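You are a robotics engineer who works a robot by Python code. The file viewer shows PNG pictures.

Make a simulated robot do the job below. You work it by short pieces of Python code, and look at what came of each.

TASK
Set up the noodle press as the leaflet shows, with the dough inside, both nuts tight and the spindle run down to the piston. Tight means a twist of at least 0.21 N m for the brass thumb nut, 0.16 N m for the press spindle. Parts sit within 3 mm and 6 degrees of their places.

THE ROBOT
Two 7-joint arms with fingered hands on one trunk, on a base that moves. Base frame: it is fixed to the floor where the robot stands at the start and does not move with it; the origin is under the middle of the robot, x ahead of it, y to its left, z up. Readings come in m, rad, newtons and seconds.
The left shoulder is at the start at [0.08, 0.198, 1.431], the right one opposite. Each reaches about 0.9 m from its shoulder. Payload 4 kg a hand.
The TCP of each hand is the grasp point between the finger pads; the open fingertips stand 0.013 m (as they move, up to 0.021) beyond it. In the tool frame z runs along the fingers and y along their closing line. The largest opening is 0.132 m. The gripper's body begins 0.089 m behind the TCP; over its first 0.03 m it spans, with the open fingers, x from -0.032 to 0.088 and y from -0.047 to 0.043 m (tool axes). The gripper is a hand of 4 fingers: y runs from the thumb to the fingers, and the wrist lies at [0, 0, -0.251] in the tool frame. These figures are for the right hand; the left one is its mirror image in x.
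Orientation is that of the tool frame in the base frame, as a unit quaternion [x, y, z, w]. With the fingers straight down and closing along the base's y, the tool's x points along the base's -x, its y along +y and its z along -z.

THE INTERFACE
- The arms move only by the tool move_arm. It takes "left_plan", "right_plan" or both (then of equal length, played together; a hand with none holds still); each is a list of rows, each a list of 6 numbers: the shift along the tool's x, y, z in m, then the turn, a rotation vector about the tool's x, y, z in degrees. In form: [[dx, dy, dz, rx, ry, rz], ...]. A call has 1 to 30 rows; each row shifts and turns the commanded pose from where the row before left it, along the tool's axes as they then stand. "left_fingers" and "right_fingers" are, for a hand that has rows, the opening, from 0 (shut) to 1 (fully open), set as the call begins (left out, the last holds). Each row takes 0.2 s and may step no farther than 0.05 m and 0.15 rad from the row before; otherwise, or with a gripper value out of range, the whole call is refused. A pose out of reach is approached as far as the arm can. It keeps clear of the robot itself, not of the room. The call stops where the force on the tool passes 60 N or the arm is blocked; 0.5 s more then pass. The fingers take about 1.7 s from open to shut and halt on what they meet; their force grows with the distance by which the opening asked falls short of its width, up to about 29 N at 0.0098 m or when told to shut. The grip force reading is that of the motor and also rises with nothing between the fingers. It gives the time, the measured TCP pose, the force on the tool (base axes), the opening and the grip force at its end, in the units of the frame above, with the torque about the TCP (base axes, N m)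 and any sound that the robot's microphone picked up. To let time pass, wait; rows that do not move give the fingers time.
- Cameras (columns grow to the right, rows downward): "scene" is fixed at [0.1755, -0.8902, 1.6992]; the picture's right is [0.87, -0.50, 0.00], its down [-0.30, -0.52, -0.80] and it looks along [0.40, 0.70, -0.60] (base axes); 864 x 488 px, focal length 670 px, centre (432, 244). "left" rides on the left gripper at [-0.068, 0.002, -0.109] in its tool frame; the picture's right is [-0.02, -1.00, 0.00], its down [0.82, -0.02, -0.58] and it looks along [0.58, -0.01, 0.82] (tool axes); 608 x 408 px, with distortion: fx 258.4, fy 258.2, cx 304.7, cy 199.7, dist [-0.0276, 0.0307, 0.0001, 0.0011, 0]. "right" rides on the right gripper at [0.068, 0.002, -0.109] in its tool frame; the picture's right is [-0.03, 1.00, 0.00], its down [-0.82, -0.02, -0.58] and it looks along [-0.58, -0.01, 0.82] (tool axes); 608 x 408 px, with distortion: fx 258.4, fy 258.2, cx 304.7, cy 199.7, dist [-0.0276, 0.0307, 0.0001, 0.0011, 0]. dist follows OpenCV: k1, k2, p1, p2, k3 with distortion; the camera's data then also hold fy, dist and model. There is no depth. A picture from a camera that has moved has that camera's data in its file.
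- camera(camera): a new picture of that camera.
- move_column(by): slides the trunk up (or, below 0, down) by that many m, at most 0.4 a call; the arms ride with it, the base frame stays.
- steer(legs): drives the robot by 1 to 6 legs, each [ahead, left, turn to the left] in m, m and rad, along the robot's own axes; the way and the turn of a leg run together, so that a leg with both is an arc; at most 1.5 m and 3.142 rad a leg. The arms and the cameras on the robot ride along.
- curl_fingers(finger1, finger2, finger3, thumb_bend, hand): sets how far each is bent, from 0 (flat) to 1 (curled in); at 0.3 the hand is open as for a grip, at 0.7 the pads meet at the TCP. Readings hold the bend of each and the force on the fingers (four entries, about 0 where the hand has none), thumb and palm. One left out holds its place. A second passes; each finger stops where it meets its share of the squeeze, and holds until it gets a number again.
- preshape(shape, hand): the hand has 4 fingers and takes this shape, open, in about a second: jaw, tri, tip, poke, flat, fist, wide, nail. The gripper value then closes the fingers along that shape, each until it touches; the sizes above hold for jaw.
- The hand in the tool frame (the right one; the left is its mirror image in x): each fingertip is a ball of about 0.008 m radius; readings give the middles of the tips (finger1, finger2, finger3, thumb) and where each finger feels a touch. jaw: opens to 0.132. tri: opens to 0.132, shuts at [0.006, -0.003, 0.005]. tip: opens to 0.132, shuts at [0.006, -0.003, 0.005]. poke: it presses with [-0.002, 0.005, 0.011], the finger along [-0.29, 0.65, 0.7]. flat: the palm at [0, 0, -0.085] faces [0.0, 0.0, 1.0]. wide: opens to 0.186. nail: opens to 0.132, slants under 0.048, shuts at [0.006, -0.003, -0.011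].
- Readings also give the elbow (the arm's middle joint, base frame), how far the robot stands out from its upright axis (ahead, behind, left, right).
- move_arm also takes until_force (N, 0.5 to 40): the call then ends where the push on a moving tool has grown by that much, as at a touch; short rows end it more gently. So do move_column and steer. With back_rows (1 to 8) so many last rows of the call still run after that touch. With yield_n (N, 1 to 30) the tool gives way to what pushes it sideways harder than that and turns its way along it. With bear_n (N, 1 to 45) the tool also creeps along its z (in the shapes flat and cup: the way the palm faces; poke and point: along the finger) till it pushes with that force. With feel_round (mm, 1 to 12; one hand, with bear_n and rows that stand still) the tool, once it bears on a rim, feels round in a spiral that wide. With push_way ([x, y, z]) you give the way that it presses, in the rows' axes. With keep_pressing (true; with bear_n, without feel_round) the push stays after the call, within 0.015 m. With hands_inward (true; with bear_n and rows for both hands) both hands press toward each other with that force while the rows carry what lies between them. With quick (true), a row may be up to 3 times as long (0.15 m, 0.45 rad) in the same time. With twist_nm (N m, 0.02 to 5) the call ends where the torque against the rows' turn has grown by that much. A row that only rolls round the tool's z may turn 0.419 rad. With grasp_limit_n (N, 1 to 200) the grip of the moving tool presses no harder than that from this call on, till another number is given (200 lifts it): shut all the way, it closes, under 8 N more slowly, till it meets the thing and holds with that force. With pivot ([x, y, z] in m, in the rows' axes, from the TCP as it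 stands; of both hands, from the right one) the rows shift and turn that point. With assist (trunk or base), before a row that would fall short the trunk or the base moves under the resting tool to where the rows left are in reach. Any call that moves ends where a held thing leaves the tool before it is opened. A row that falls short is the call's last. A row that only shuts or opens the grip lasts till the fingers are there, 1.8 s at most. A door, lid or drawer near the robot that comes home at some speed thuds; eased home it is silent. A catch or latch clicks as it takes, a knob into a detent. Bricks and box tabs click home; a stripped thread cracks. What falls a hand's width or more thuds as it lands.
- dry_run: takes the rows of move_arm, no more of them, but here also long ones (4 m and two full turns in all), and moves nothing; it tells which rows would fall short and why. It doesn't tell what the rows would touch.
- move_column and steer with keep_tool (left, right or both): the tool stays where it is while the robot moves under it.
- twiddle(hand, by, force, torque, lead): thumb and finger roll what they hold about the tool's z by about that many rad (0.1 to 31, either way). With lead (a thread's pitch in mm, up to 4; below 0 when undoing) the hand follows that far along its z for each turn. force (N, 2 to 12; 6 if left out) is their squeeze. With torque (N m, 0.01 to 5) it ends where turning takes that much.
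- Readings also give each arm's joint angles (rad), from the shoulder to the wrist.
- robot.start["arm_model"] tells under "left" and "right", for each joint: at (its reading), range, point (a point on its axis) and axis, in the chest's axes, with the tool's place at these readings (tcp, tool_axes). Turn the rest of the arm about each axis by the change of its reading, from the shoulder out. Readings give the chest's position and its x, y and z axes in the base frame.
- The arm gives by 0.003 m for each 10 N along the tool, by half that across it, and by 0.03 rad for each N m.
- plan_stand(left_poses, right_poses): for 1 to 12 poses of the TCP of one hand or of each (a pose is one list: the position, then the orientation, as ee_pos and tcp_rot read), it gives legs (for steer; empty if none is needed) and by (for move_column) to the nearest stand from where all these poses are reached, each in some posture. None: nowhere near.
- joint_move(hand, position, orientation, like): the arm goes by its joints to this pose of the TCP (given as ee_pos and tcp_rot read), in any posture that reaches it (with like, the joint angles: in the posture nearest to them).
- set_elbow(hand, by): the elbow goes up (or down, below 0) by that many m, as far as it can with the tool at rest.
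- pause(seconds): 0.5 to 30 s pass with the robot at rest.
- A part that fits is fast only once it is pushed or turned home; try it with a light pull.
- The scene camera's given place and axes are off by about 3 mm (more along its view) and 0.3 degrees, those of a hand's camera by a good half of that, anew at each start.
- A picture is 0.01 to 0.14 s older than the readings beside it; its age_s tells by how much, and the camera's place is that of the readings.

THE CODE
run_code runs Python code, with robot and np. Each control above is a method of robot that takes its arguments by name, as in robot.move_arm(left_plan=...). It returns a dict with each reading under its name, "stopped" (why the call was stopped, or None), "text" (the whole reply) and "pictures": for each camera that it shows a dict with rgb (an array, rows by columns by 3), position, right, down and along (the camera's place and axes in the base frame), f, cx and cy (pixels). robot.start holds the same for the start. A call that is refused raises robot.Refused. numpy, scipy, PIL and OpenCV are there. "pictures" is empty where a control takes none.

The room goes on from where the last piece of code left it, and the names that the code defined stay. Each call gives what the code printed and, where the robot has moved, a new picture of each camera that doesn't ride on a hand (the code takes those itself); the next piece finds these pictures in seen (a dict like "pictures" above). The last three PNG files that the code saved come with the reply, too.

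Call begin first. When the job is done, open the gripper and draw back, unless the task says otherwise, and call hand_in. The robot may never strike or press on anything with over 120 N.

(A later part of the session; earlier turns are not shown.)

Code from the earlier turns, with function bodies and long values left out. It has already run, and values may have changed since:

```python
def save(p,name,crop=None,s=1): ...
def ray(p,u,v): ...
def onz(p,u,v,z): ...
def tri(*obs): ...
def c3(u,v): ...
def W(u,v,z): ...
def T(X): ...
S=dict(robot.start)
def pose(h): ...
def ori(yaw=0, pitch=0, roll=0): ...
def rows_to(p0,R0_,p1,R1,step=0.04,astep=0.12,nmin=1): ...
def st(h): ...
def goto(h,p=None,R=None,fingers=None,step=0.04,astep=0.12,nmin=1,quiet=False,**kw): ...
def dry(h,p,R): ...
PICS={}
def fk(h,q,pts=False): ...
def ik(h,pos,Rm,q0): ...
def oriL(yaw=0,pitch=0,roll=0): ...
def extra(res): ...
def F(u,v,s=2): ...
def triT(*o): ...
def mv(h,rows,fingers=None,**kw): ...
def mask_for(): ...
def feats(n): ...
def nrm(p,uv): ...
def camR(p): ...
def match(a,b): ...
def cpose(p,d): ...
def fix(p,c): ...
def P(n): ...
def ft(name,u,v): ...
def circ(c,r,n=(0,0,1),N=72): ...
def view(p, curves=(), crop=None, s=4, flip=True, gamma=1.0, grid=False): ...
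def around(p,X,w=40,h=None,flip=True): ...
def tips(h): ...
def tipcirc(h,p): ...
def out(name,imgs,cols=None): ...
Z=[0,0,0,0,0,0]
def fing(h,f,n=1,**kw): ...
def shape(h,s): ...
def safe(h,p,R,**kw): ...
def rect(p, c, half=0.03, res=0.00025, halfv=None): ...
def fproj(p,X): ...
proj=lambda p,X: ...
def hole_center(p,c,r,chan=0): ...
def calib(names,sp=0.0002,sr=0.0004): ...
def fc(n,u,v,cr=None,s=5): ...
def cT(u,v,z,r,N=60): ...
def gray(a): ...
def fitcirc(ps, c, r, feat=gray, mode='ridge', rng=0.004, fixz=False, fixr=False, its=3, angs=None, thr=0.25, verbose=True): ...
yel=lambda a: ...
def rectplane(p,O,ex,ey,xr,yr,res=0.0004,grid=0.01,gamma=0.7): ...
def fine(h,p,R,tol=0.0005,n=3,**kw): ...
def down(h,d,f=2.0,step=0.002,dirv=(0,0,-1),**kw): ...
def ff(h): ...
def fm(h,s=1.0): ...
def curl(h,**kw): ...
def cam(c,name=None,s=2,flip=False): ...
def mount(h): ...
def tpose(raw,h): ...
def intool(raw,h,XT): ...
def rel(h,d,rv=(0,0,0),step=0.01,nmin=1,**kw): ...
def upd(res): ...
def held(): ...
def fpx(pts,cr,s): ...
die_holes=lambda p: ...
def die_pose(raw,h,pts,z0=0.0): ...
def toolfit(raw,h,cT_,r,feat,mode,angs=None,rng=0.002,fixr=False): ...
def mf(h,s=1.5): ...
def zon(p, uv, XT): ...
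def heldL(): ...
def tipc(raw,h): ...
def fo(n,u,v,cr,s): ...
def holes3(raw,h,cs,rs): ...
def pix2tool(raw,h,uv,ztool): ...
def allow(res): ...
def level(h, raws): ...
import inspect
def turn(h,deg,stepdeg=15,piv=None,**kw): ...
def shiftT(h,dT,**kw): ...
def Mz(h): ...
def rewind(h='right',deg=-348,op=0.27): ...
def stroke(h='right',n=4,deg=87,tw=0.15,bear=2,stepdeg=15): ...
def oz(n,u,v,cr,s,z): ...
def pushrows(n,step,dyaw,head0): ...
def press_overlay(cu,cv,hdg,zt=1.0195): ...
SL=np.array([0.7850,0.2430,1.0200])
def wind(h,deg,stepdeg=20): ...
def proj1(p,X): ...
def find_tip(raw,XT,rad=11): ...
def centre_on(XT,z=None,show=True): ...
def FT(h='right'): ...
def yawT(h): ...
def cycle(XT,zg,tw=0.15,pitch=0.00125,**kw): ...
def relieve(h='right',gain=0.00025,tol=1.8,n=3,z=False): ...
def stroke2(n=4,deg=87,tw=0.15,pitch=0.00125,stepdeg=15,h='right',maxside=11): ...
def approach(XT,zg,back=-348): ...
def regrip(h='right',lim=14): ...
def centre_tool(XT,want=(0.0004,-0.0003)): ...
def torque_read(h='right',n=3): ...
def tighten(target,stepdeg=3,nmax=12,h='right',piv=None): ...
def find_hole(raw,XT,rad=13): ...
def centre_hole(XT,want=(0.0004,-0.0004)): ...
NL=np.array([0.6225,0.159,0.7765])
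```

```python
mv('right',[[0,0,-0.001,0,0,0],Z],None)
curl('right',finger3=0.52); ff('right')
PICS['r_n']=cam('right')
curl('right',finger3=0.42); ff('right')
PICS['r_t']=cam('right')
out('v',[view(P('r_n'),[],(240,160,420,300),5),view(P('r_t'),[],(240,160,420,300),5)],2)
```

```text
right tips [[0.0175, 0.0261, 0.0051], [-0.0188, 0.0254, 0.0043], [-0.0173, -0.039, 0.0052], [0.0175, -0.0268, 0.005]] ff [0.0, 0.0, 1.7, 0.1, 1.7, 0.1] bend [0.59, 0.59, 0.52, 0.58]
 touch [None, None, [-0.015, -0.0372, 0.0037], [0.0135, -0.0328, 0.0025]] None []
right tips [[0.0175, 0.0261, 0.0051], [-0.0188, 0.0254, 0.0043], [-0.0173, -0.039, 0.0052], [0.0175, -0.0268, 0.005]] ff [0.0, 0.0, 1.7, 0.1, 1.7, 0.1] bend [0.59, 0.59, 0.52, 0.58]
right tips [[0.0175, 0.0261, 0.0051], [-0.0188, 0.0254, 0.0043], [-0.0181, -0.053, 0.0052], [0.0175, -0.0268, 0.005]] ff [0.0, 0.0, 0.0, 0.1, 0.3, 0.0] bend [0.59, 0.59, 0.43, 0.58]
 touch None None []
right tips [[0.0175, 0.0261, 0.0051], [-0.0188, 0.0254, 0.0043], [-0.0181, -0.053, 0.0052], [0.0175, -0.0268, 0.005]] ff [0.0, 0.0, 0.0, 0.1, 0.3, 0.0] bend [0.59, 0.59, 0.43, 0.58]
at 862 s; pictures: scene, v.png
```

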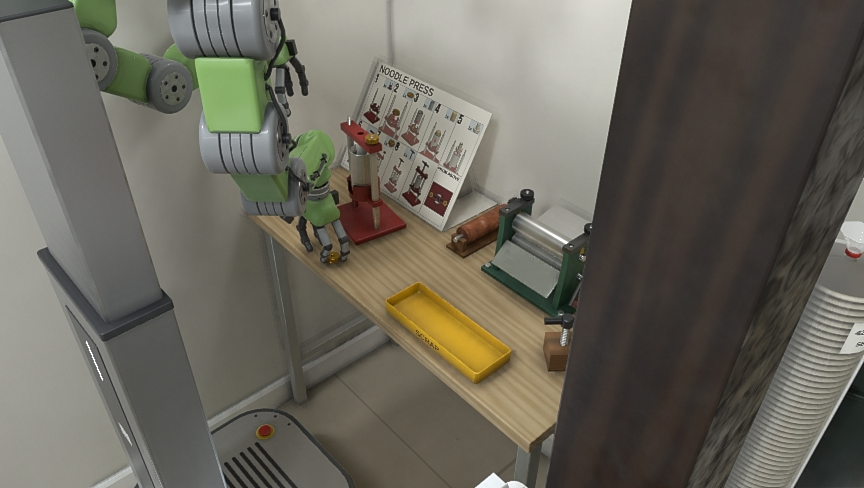

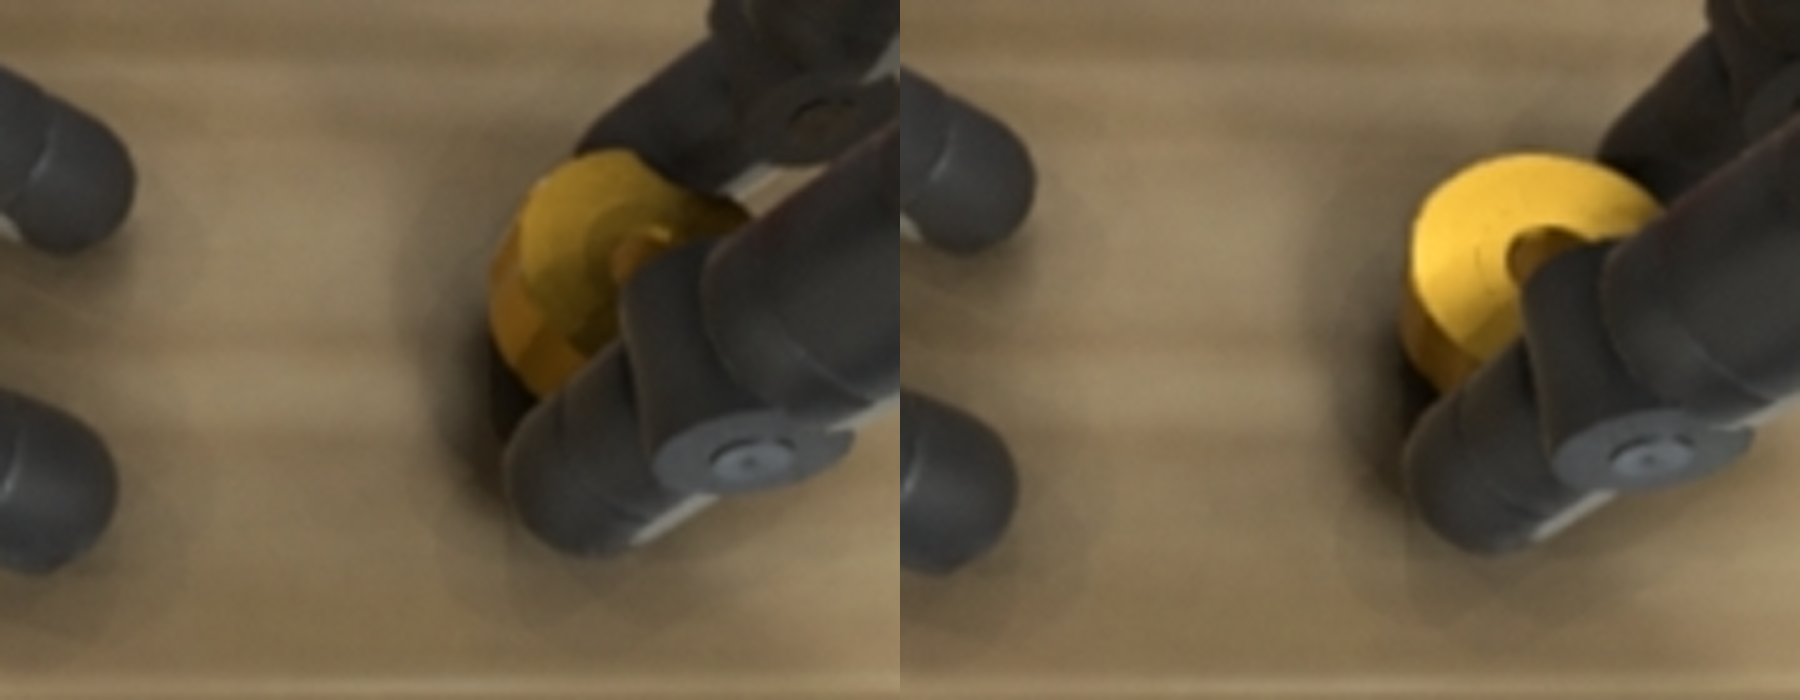

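```python
mv('right',[[0.0015,0.001,0,0,0,0],[0.001,0.001,-0.001,0,0,0],Z],None); ff('right')
mv('right',[[0,0,-0.003,0,0,0]]*9,None); st('right'); ff('right')
fing('right',0.25,3)
NL=np.array([0.6245,0.1215,0.7765])
safe('right',W(NL[0],NL[1],0.80),ori(0,0),step=0.01)
PICS['r_t']=cam('right')
out('v',[view(P('r_t'),[cT(*NL,0.015)],(240,170,370,300),6)])
```

```text
right tips [[0.0175, 0.0261, 0.0051], [-0.0188, 0.0254, 0.0043], [-0.0183, -0.0539, 0.005], [0.0175, -0.0268, 0.005]] ff [0.0, 0.1, 0.2, 0.0, 0.1, 0.1] bend [0.59, 0.59, 0.42, 0.58]
right t=865.3 T [0.6204 0.1565 0.8025] zax [ 0.0022  0.0018 -1.    ] yaw -0.1 F [-1.  -0.2  0. ] M [-0.026 -0.025  0.03 ] gap 0.0375 grip 0.1 stop None
right tips [[0.0175, 0.0261, 0.0051], [-0.0188, 0.0254, 0.0043], [-0.0183, -0.0539, 0.005], [0.0175, -0.0268, 0.005]] ff [0.0, 0.0, 0.1, 0.1, 0.1, 0.1] bend [0.59, 0.59, 0.42, 0.58]
right t=868.3 T [0.6234 0.1218 0.8011] zax [ 0.002  -0.0002 -1.    ] yaw -0.1 F [ 0.6 -0.1  0.3] M [ 0.019 -0.005 -0.01 ] gap 0.0332 grip 0.1 stop None
at 868 s; pictures: scene, v.png
```

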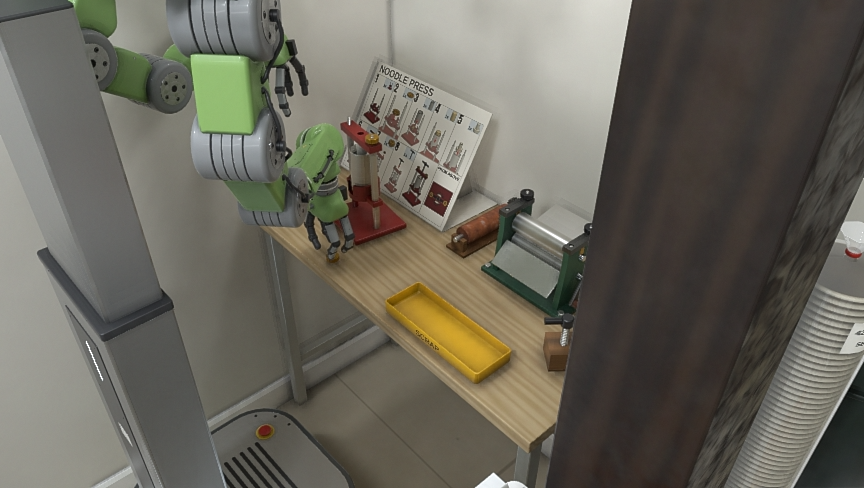

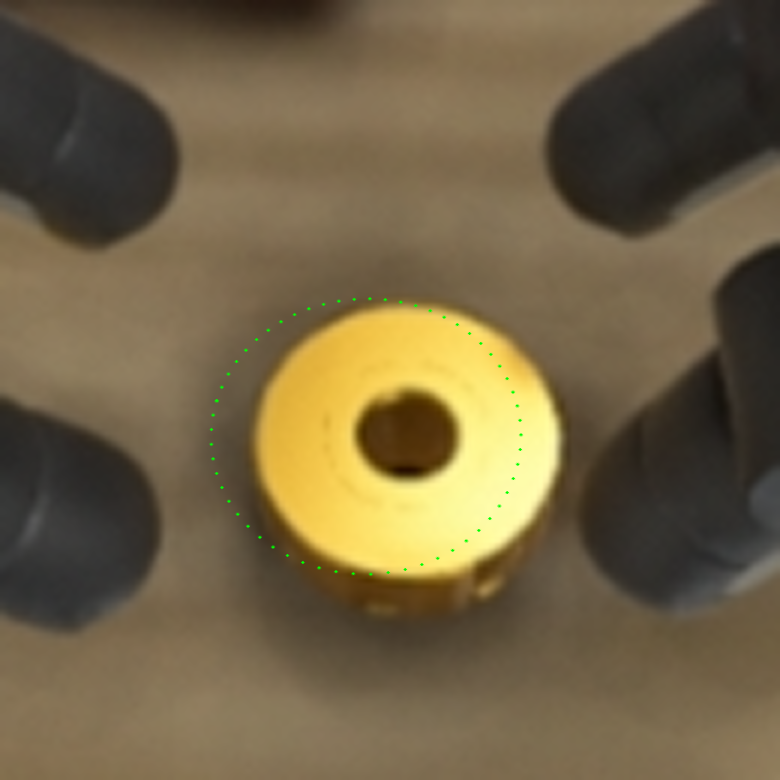

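```python
NL=np.array([0.624,0.1175,0.7765])
for i in range(3):
    d,z=centre_hole(NL,want=(0.0002,0.0006))
    if np.hypot(*d)<0.0007: break
    mv('right',[[0.8*d[0],0.8*d[1],0,0,0,0],Z],None)
down('right',0.018,2.0,0.002)
for i in range(3):
    d,z=centre_hole(NL,want=(0.0004,0.0006))
    if np.hypot(*d)<0.0007: break
    mv('right',[[0.8*d[0],0.8*d[1],0,0,0,0],Z],None)
down('right',0.014,1.5,0.001)
d,z=centre_hole(NL)
out('v',[view(P('r_t'),[],(240,160,370,280),6)])
```

```text
px [299.6 164.8] area 193 in tool [ 1.  -3.9 24.9] tcp z 0.8014
px [306.9 166.9] area 203 in tool [ 0.2  0.4 23.8] tcp z 0.8003
right t=871.0 T [0.6231 0.116  0.7839] zax [ 0.0018 -0.0022 -1.    ] yaw -0.1 F [-0.1  0.2  0.7] M [0.019 0.037 0.01 ] gap 0.0332 grip 0.0 stop None
px [307.9 181.4] area 236 in tool [0.8 0.8 6.7] tcp z 0.7832
  >> ["stopped in row 11 (right hand): the force on the tool changed by as much as was asked; the commanded pose now lies on the row's line, as far along as the tool got"]
right t=873.7 T [0.623  0.1167 0.774 ] zax [ 0.0018 -0.0022 -1.    ] yaw -0.1 F [-0.5 -0.1  0.4] M [0.002 0.01  0.01 ] gap 0.0332 grip 0.0 stop stopped in row 11 (right hand): the force on the tool changed by as much as was asked; the commanded pose now lies on the row's line, as far along as the tool got
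px [308.6 189.1] area 247 in tool [ 1.7  1.  -2. ] tcp z 0.7745
at 874 s; pictures: scene, v.png
```

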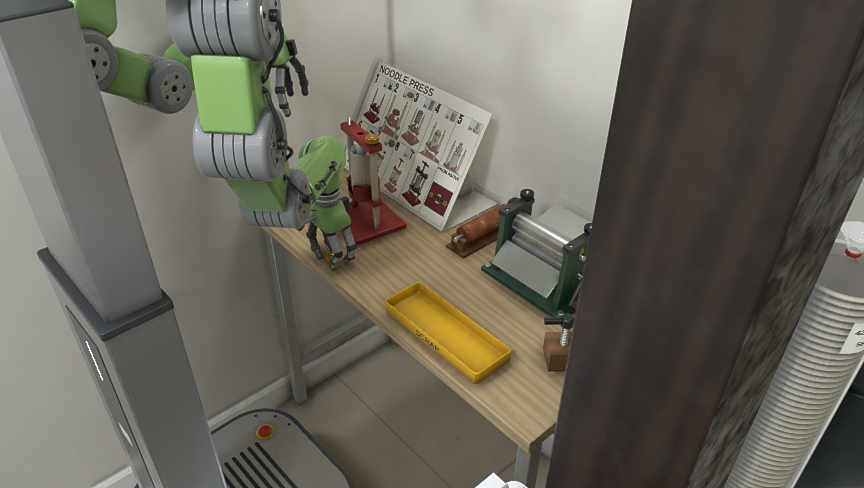

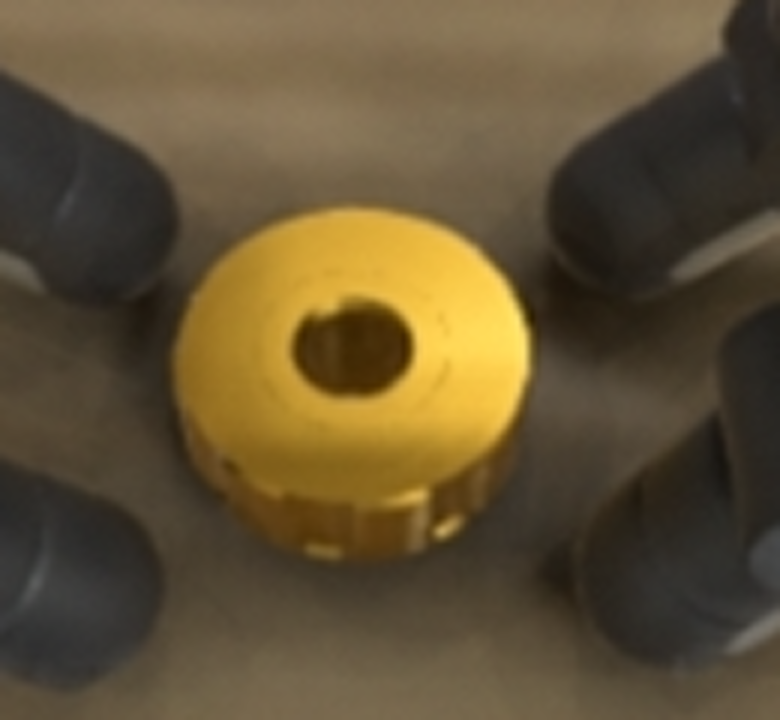

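```python
r=mv('right',[Z]*3,0.0,grasp_limit_n=10,bear_n=1.5)
st('right'); ff('right')
r=mv('right',[Z]*3,None); ff('right')
PICS['r_n']=cam('right')
mv('right',[[0,0,-0.002,0,0,0]]*3,None); st('right'); ff('right')
upd(robot.pause(seconds=2)); ff('right')
PICS['r_t']=cam('right')
out('v',[view(P('r_n'),[],(240,160,370,280),6),view(P('r_t'),[],(240,160,370,280),6)],2)
```

```text
right t=876.4 T [0.6235 0.1173 0.773 ] zax [ 0.0018 -0.0022 -1.    ] yaw -0.1 F [-0.1 -0.1  0.1] M [ 0.01  -0.002 -0.02 ] gap 0.0009 grip 9.9 stop None
right tips [[0.0182, 0.0074, 0.0035], [-0.0183, 0.008, 0.0026], [-0.0171, -0.0058, 0.0038], [0.0189, -0.005, 0.0036]] ff [13.3, 7.5, 9.1, 0.0, 0.1, 0.0] bend [0.7, 0.71, 0.71, 0.7]
right tips [[0.0182, 0.0074, 0.0035], [-0.0183, 0.008, 0.0026], [-0.0171, -0.0058, 0.0038], [0.0189, -0.005, 0.0036]] ff [13.5, 7.5, 9.2, 0.0, 0.0, 0.0] bend [0.7, 0.71, 0.71, 0.7]
right t=878.0 T [0.624  0.1172 0.779 ] zax [ 0.0018 -0.0022 -1.    ] yaw -0.1 F [-0.3  0.1 -0.9] M [-0.041 -0.    -0.01 ] gap 0.0007 grip 10.2 stop None
right tips [[0.0182, 0.0074, 0.0035], [-0.0183, 0.008, 0.0026], [-0.0171, -0.0058, 0.0038], [0.0189, -0.005, 0.0036]] ff [13.5, 7.5, 9.2, 0.0, 0.1, 0.0] bend [0.7, 0.71, 0.71, 0.7]
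right tips [[0.0182, 0.0074, 0.0035], [-0.0183, 0.008, 0.0026], [-0.0171, -0.0058, 0.0038], [0.0189, -0.005, 0.0036]] ff [13.4, 7.5, 9.3, 0.0, 0.0, 0.0] bend [0.7, 0.71, 0.71, 0.7]
at 880 s; pictures: scene, v.png
```

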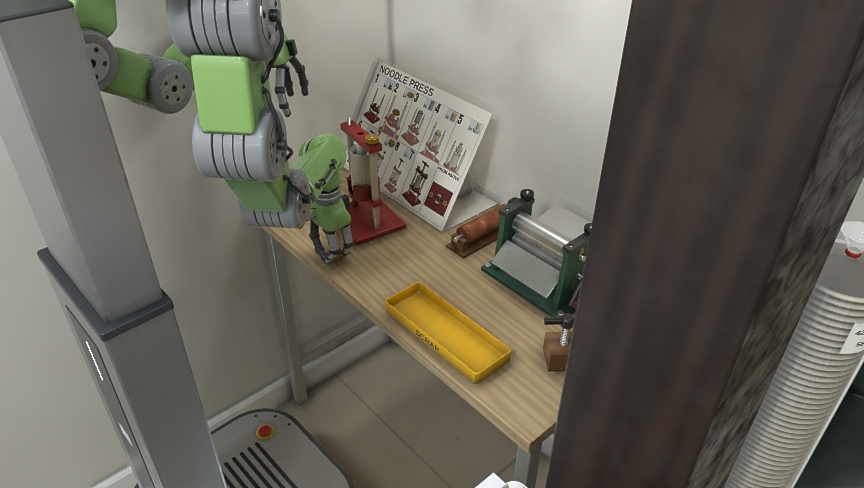

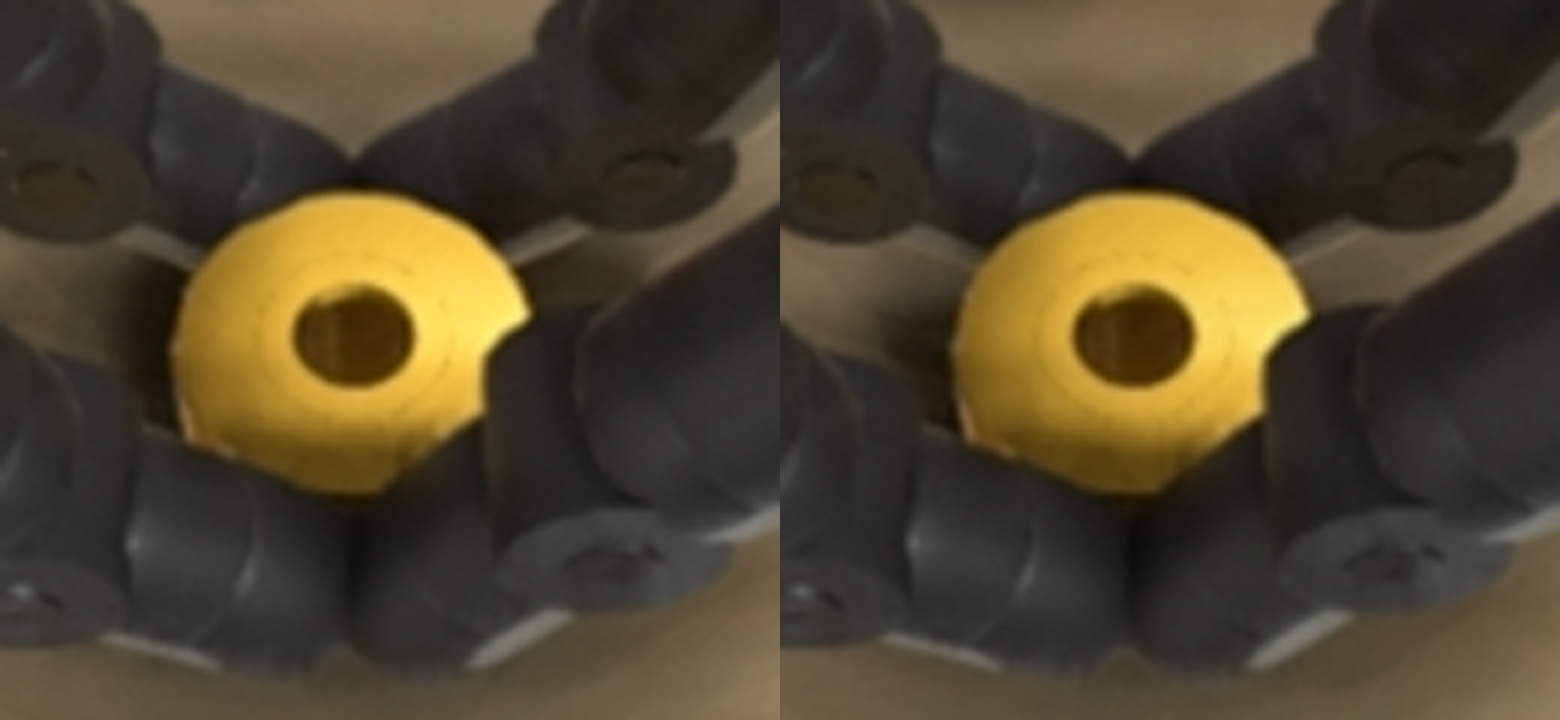

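```python
uvh,a=find_hole(PICS['r_t'],T(np.array(S['right_ee_pos']))+np.array([0,0,0.003]))
q=np.ravel(pix2tool(PICS['r_t'],'right',uvh,-0.003)); print(uvh,a,np.round(q*1000,1))
safe('left',W(0.60,0.33,0.95),oriL(-25,10),step=0.03); print(S['stands out'])
mv('right',[[0,0,-0.008,0,0,0]]*4,None)
safe('right',W(0.63,0.11,1.09),ori(0,0),step=0.025)
ff('right')
print(S["right joints allow a turn about the tool's z of"])
```

```text
(np.float64(308.35714285714283), np.float64(191.06015037593986)) 266 [ 1.2  0.9 -3. ]
  >> ["stopped in row 3 (left hand): the arm was blocked (arm near the robot's body); the commanded pose is now the measured one"]
left t=880.9 T [0.6784 0.3354 1.039 ] zax [ 0.0915 -0.1134 -0.9893] yaw 129.7 F [-0.1  0.6 -0.5] M [-0.005  0.022  0.01 ] gap 0.0911 grip 0.1 stop stopped in row 3 (left hand): the arm was blocked (arm near the robot's body); the commanded pose is now the measured one
[0.478, 0.275, 0.35, 0.293]
right t=885.0 T [0.6296 0.109  1.0886] zax [ 0.0037 -0.0025 -1.    ] yaw -0.1 F [ 0.2 -0.1 -0.6] M [-0.022 -0.005  0.05 ] gap 0.0 grip 9.8 stop None
right tips [[0.0186, 0.0055, 0.0038], [-0.0185, 0.007, 0.0028], [-0.0171, -0.0058, 0.0038], [0.02, -0.0018, 0.0035]] ff [12.0, 8.2, 13.2, 0.1, 5.7, 0.0] bend [0.71, 0.71, 0.71, 0.71]
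[1.92, -4.014]
at 885 s; pictures: scene
```

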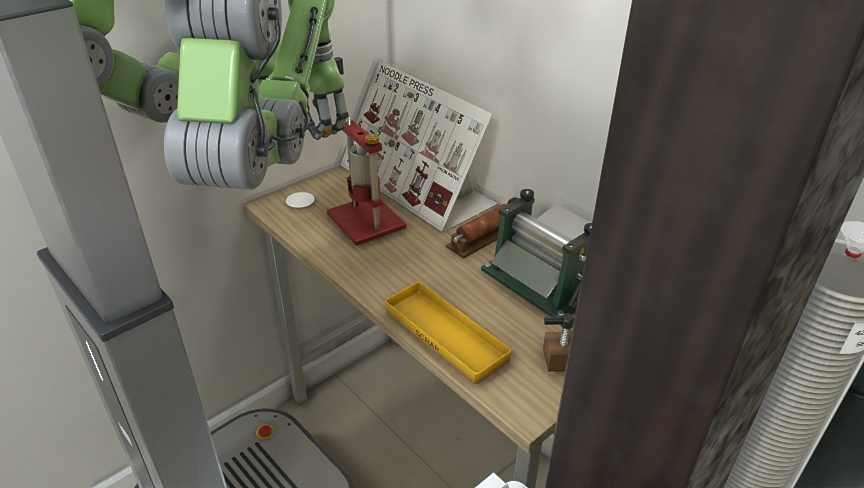

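```python
print(S['left_joint angles'], T(np.array(S['left_elbow'])))
safe('left',W(0.685,0.335,0.90),oriL(-45,5),step=0.025)
print(S['left_joint angles'], T(np.array(S['left_elbow'])), S['stands out'])
if not S['stopped']:
    safe('left',W(0.62,0.335,0.87),oriL(-25,5),step=0.015)
    print(S['left_joint angles'], T(np.array(S['left_elbow'])), S['stands out'])
PICS['l_p']=cam('left','lp',flip=True); ff('right')
```

```text
[0.283, -0.679, 1.323, 1.374, 1.175, -2.56, -1.641] [0.3742 0.2794 1.1902]
left t=886.7 T [0.6846 0.3357 0.8995] zax [ 0.067  -0.0603 -0.9959] yaw 135.1 F [-0.1 -0.2  0.3] M [-0.026 -0.025  0.02 ] gap 0.0911 grip 0.1 stop None
[0.236, -0.473, 0.845, 1.351, 0.764, -2.054, -1.888] [0.3673 0.2795 1.14  ] [0.483, 0.275, 0.339, 0.337]
left t=888.1 T [0.6214 0.3372 0.8702] zax [ 0.0798 -0.0383 -0.9961] yaw 155.2 F [-0.1  0.1 -0.2] M [-0.026 -0.025  0.   ] gap 0.0911 grip 0.1 stop None
[0.279, -0.684, 0.813, 1.494, 0.663, -1.89, -1.677] [0.3042 0.2601 1.1411] [0.416, 0.275, 0.341, 0.337]
right tips [[0.0186, 0.0055, 0.0038], [-0.0176, 0.0074, 0.0046], [-0.0171, -0.0058, 0.0038], [0.02, -0.0018, 0.0035]] ff [12.4, 8.7, 13.6, 0.0, 6.7, 0.0] bend [0.71, 0.71, 0.71, 0.71]
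at 888 s; pictures: scene, lp.png
```

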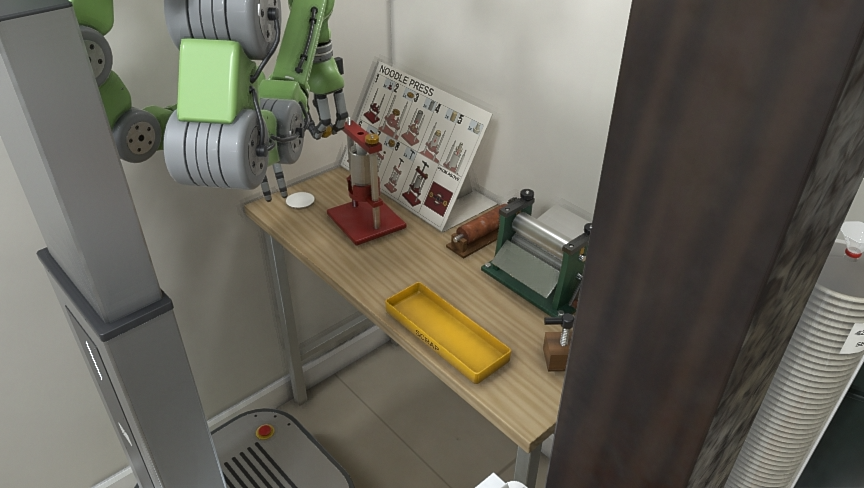

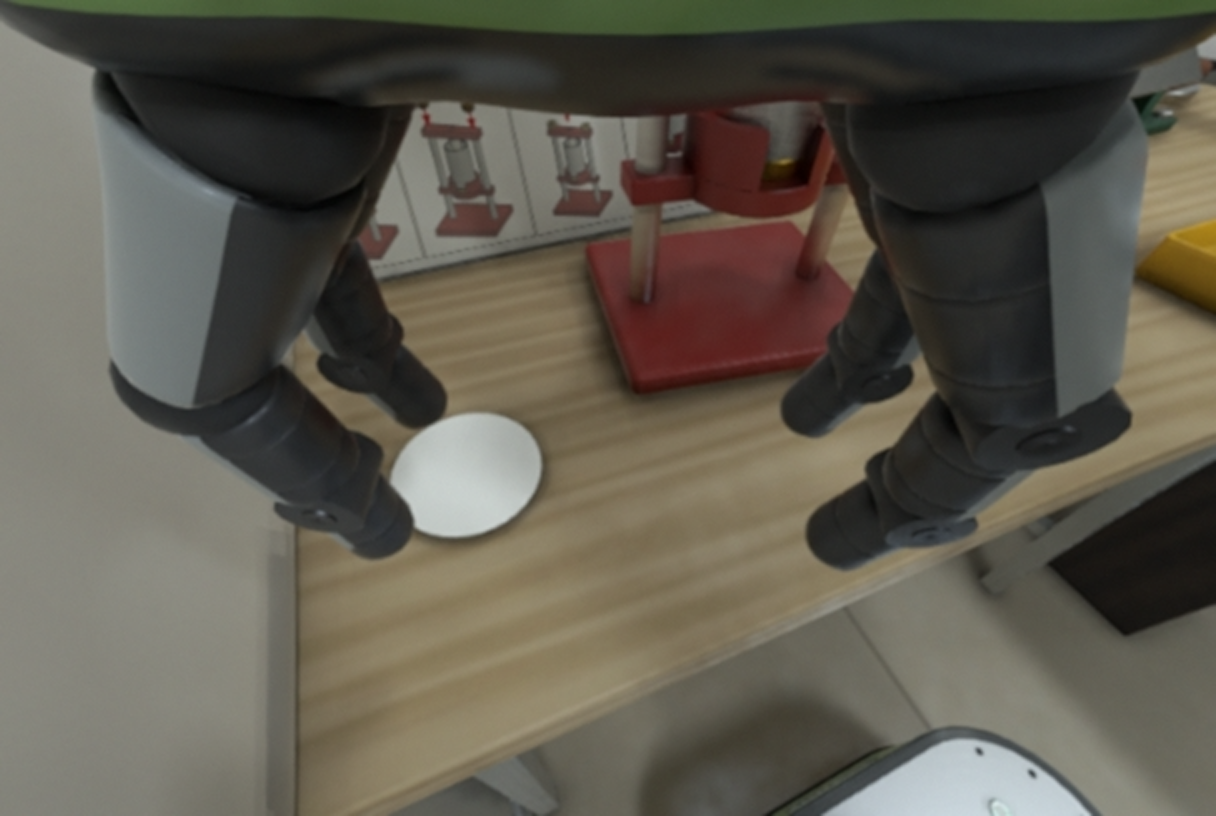

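```python
safe('right',W(0.70,0.16,1.11),ori(0,0),step=0.025)
safe('right',W(SL[0],SL[1],1.11),ori(0,0),step=0.025)
al=S["right joints allow a turn about the tool's z of"]; print(al)
wind('right',np.degrees(al[1])+12,15); st('right'); ff('right'); print(S["right joints allow a turn about the tool's z of"])
PICS['r_q']=cam('right','rq',flip=True)
out('v',[view(P('r_q'),[cT(SL[0],SL[1],1.020,0.004)],(240,160,380,380),5)])
```

```text
right t=889.8 T [0.6993 0.1609 1.1087] zax [ 0.0018 -0.0022 -1.    ] yaw -0.1 F [ 0.6  0.1 -0.2] M [ 0.027 -0.017 -0.01 ] gap 0.0 grip 9.5 stop None
right t=891.4 T [0.7862 0.2423 1.1122] zax [-0.0075  0.0049 -1.    ] yaw -0.2 F [-0.2  0.6 -0.7] M [-0.022  0.036 -0.02 ] gap 0.0 grip 9.8 stop None
[1.92, -4.538]
right t=895.4 T [0.7856 0.2422 1.1118] zax [-0.0045  0.0044 -1.    ] yaw -111.9 F [-0.4 -0.9 -0.9] M [0.   0.   0.02] gap 0.0 grip 10.4 stop None
right tips [[0.0186, 0.0055, 0.0038], [-0.0176, 0.0074, 0.0046], [-0.0171, -0.0058, 0.0038], [0.0185, -0.0007, 0.0025]] ff [12.7, 9.3, 14.4, 0.0, 7.2, 0.0] bend [0.71, 0.71, 0.71, 0.71]
[6.283, -0.175]
at 895 s; pictures: scene, rq.png, v.png
```

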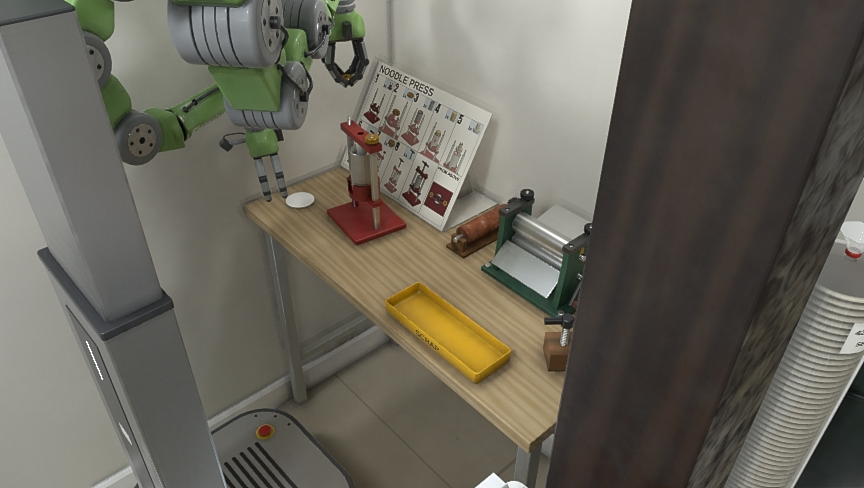

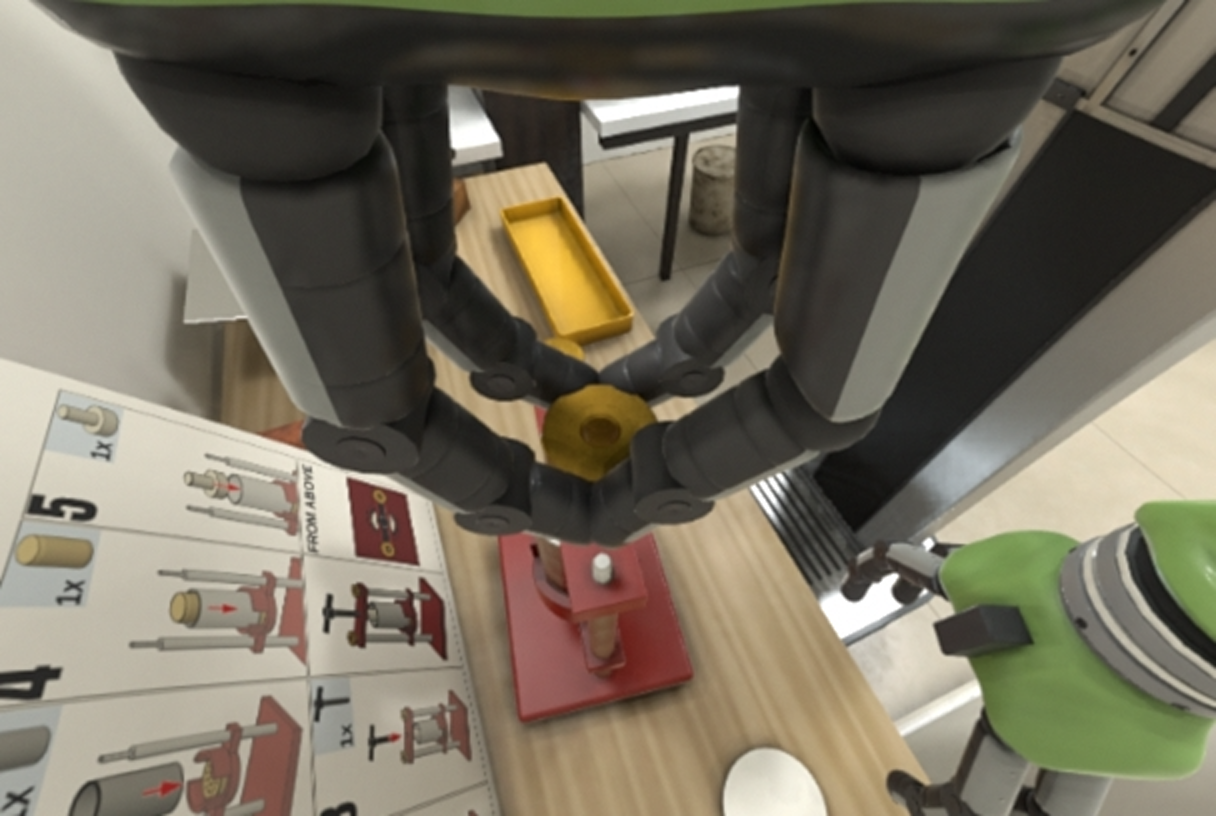

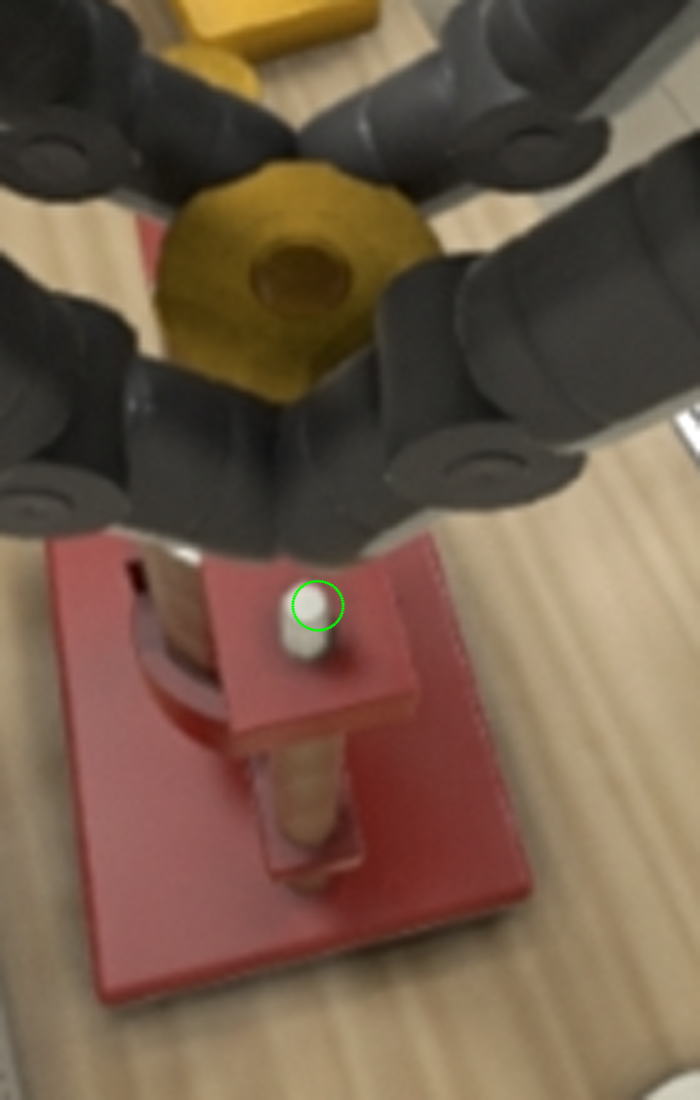

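```python
crq=(240,160,380,380)
uvn=np.ravel(fpx([(302,279)],crq,5)); qn=np.ravel(pix2tool(PICS['r_q'],'right',uvn,-0.003)); print('nut',uvn,np.round(qn*1000,1))
def find_stud(raw,XT,rad=7):
    p=fix(raw,'r')
    uv=np.ravel(proj(p,np.array([W(*XT)])))
    img=raw['rgb'].astype(float)
    u0,v0=int(round(uv[0])),int(round(uv[1]))
    sub=img[v0-rad:v0+rad+1,u0-rad:u0+rad+1,1]
    m=sub>0.9*sub.max()
    ys,xs=np.nonzero(m)
    u=xs.mean()+u0-rad; v=ys.mean()+v0-rad
    return T(onz(p,u,v,XT[2])),(u,v),m.sum()
ests=[]
X,uv,a=find_stud(PICS['r_q'],SL); print(np.round(X,4),np.round(uv,1),a, np.ravel(fpx([(309,602)],crq,5))); ests.append(X)
for dz in (0.006,-0.008,-0.004,0.003):
    mv('right',[[0,0,-dz,0,0,0],Z],None)
    raw=cam('right'); X,uv,a=find_stud(raw,SL); ests.append(X)
    print(np.round(X,4),np.round(uv,1),a,'tcp',np.round(T(np.array(S['right_ee_pos'])),4))
print(np.mean(ests,0))
```

```text
nut [307.  191.6] [ 0.9  0.2 -3. ]
[0.7869 0.242  1.02  ] [306.5 126.6] 31 [305.6 127. ]
[0.7862 0.242  1.02  ] [308.2 124.2] 31 tcp [0.7845 0.2428 1.1183]
[0.7879 0.2433 1.02  ] [307.9 126.7] 33 tcp [0.7847 0.2423 1.1109]
[0.7864 0.2426 1.02  ] [307.4 129.7] 35 tcp [0.7859 0.2433 1.1058]
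[0.7872 0.2424 1.02  ] [307.  129.1] 36 tcp [0.7865 0.2439 1.1088]
[0.7869 0.2425 1.02  ]
at 898 s; pictures: scene
```

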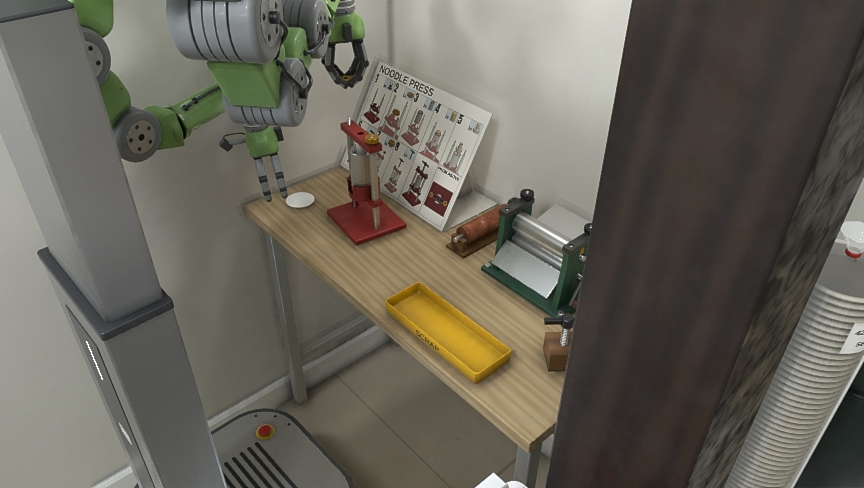

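```python
SL=np.array([0.7862,0.2425,1.0203])
tgt=np.array([0.7857,0.2417])
safe('right',W(tgt[0],tgt[1],1.045),ori(-112,0),step=0.012)
ps=[]
for dz in (0.002,0.002,0.002):
    mv('right',[[0,0,dz,0,0,0],Z],None); ps.append(T(np.array(S['right_ee_pos'])))
print(np.round(ps,4))
e=tgt-np.mean(ps,0)[:2]; print(e)
if np.hypot(*e)>0.0005: shiftT('right',(e[0],e[1],0))
down('right',0.02,1.5,0.001)
mf('right',0.8); ff('right')
PICS['r_t']=cam('right')
out('v',[view(P('r_t'),[],(240,160,370,280),6)])
```

```text
right t=899.6 T [0.7861 0.2421 1.0449] zax [ 0.0035  0.0063 -1.    ] yaw -111.6 F [-0.7  0.6  0.2] M [-0.039 -0.032  0.02 ] gap 0.0 grip 9.8 stop None
[[0.7852 0.2422 1.0445]
 [0.7855 0.2417 1.041 ]
 [0.7857 0.2416 1.0401]]
[ 0.0002 -0.0001]
  >> ["stopped in row 11 (right hand): the force on the tool changed by as much as was asked; the commanded pose now lies on the row's line, as far along as the tool got"]
right t=904.1 T [0.7834 0.2412 1.0304] zax [ 0.0035  0.0063 -1.    ] yaw -111.6 F [ 0.7  1.7 -1.4] M [-0.012 -0.007 -0.04 ] gap 0.0 grip 9.8 stop stopped in row 11 (right hand): the force on the tool changed by as much as was asked; the commanded pose now lies on the row's line, as far along as the tool got
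mean F(T) [ 0.47  1.34 -0.99] M [0.022 0.005 0.01 ]
right tips [[0.0181, 0.005, 0.0034], [-0.0176, 0.0074, 0.0046], [-0.0171, -0.0058, 0.0038], [0.019, -0.0013, 0.0032]] ff [13.7, 9.1, 14.2, 0.0, 7.8, 0.0] bend [0.71, 0.71, 0.71, 0.71]
at 905 s; pictures: scene, v.png
```

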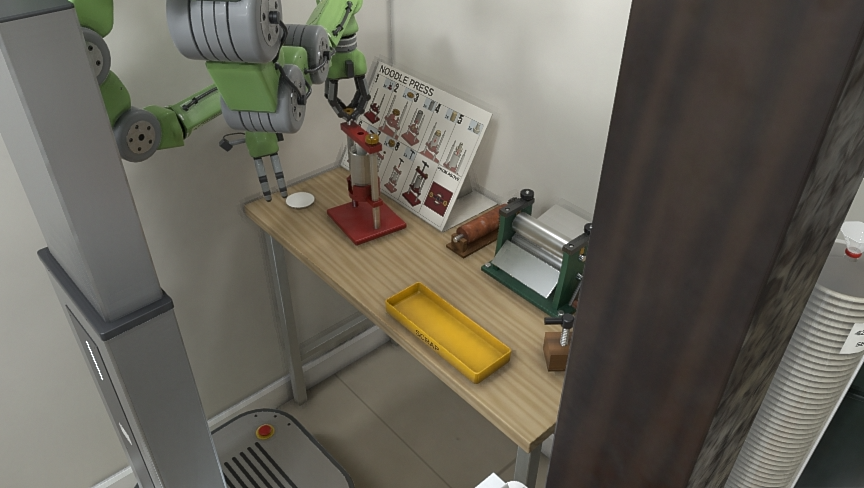

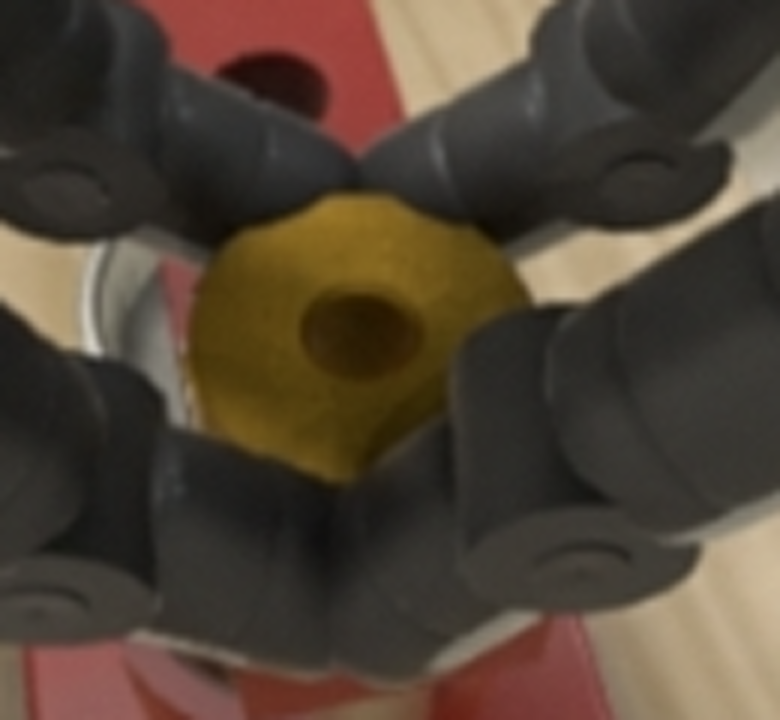

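```python
shiftT('right',(0.0002,0.0005,0))
for k in range(4):
    r=mv('right',[Z]*4,None,bear_n=3)
    st('right'); f=mf('right',0.5)
    if np.hypot(f[0],f[1])>2.5: relieve(n=1)
    if f[2]>1.5 or S['right_ee_pos'][2]<1.0215: break
ff('right')
PICS['r_t']=cam('right')
out('v',[view(P('r_t'),[],(240,160,370,280),6)])
```

```text
right t=906.6 T [0.7851 0.2416 1.0273] zax [ 0.0035  0.0063 -1.    ] yaw -111.6 F [0.3 2.1 0.2] M [ 0.012 -0.034  0.04 ] gap 0.0 grip 10.2 stop None
mean F(T) [-0.02  1.52 -0.09] M [ 0.034  0.012 -0.01 ]
right t=908.2 T [0.7844 0.2428 1.0249] zax [ 0.0035  0.0063 -1.    ] yaw -111.6 F [-0.1  2.9  0.1] M [0.012 0.007 0.01 ] gap 0.0 grip 9.8 stop None
mean F(T) [-0.18  2.42  0.28] M [0.041 0.    0.   ]
right t=909.8 T [0.7847 0.2424 1.0222] zax [ 0.0036  0.0018 -1.    ] yaw -111.6 F [-0.   3.3  0.6] M [ 0.01  -0.002  0.   ] gap 0.0 grip 9.7 stop None
mean F(T) [-0.37  2.83  0.79] M [-0.007  0.012  0.01 ]
  relieved [-0.1  2.9  0.1] after 0
right t=912.6 T [0.7872 0.2425 1.0203] zax [ 0.0018  0.0009 -1.    ] yaw -111.7 F [-0.2  1.4  3.4] M [-0.08   0.009 -0.01 ] gap 0.0 grip 9.8 stop None
mean F(T) [-0.23  0.17  2.87] M [-0.034  0.029  0.   ]
right tips [[0.0181, 0.005, 0.0034], [-0.0184, 0.0066, 0.0024], [-0.0171, -0.0058, 0.0038], [0.019, -0.0013, 0.0032]] ff [13.6, 10.3, 16.1, 0.1, 7.8, 0.1] bend [0.72, 0.71, 0.71, 0.71]
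at 913 s; pictures: scene, v.png
```

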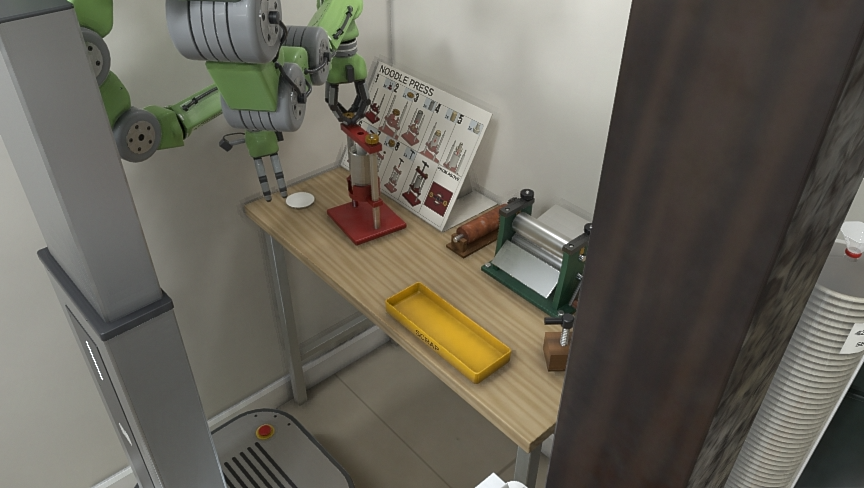

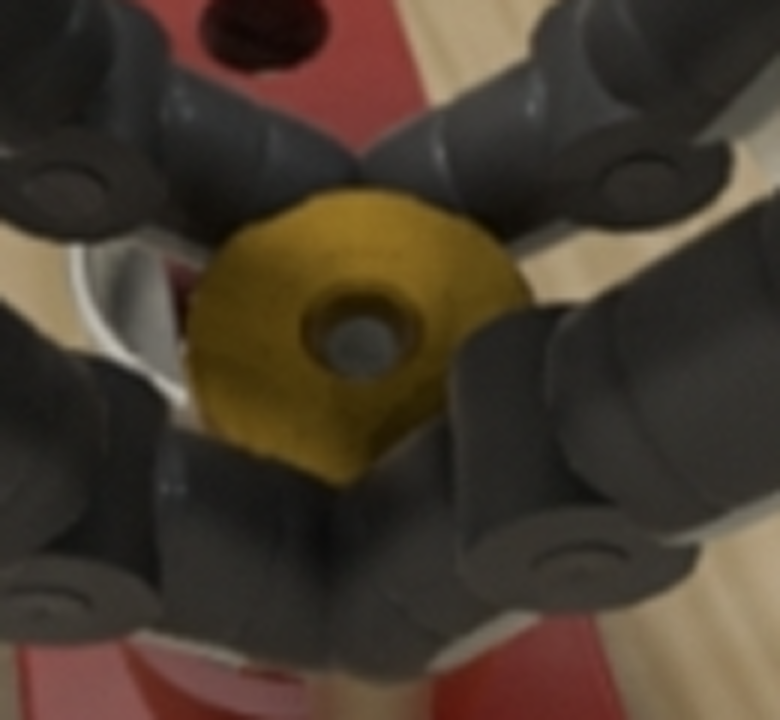

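```python
ok=True
for k in range(4):
    r=turn('right',87,15,piv=(0.0006,0.0001,0.0),bear_n=3,twist_nm=0.15)
    st('right'); f=FT()
    if r['stopped'] or np.hypot(f[0],f[1])>9 or S['right_ee_pos'][2]<1.0168: ok=False; break
    if np.hypot(f[0],f[1])>2.8: relieve(n=1)
ff('right'); print(ok, S["right joints allow a turn about the tool's z of"])
if ok:
    for k in range(4):
        mv('right',[[0,0,-0.0009,0,0,0],Z],None)
        f=mf('right',0.6); print(S['right_ee_pos'][2])
        if f[2]<-2.5: break
PICS['r_t']=cam('right')
out('v',[view(P('r_t'),[],(240,160,370,280),6)])
```

```text
right t=914.8 T [0.7864 0.2419 1.0198] zax [ 0.0025  0.0014 -1.    ] yaw 161.2 F [ 1.7 -0.9  1.8] M [0.007 0.029 0.05 ] gap 0.0 grip 9.9 stop None
right t=916.5 T [0.7862 0.2422 1.0203] zax [ 0.0045  0.0003 -1.    ] yaw 73.9 F [ 0.4 -3.   2.3] M [0.022 0.005 0.01 ] gap 0.0 grip 10.1 stop None
  relieved [ 0.5 -3.5  2.7] after 0
right t=919.1 T [0.7857 0.2414 1.0178] zax [ 0.0053  0.0049 -1.    ] yaw -12.7 F [-1.4 -1.3  2.2] M [-0.037  0.019  0.09 ] gap 0.0 grip 10.2 stop None
  >> ['right hand out of reach, approached as far as the arm can: row 6 (row 6: joint 7 at its end (1 is at the shoulder); short by 0.0 m and 0.105 rad)']
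right t=920.7 T [0.7856 0.2418 1.0175] zax [-0.0016 -0.0012 -1.    ] yaw -93.7 F [-1.1  3.   1.1] M [0.026 0.025 0.03 ] gap 0.0 grip 9.7 stop None
  relieved [-0.6  2.6  1.8] after 0
right tips [[0.0179, 0.0053, 0.0031], [-0.018, 0.0063, 0.0028], [-0.018, -0.0057, 0.004], [0.019, -0.0013, 0.0032]] ff [17.6, 8.8, 16.9, 0.0, 9.5, 0.0] bend [0.72, 0.71, 0.72, 0.71]
True [0.0, -6.283]
mean F(T) [0.91 1.51 0.41] M [-0.019  0.005  0.02 ]
1.0177
mean F(T) [ 0.44  1.23 -2.18] M [-0.002 -0.01   0.01 ]
1.0179
mean F(T) [ 0.53  1.62 -4.96] M [-0.025  0.026  0.01 ]
1.0181
at 925 s; pictures: scene, v.png
```

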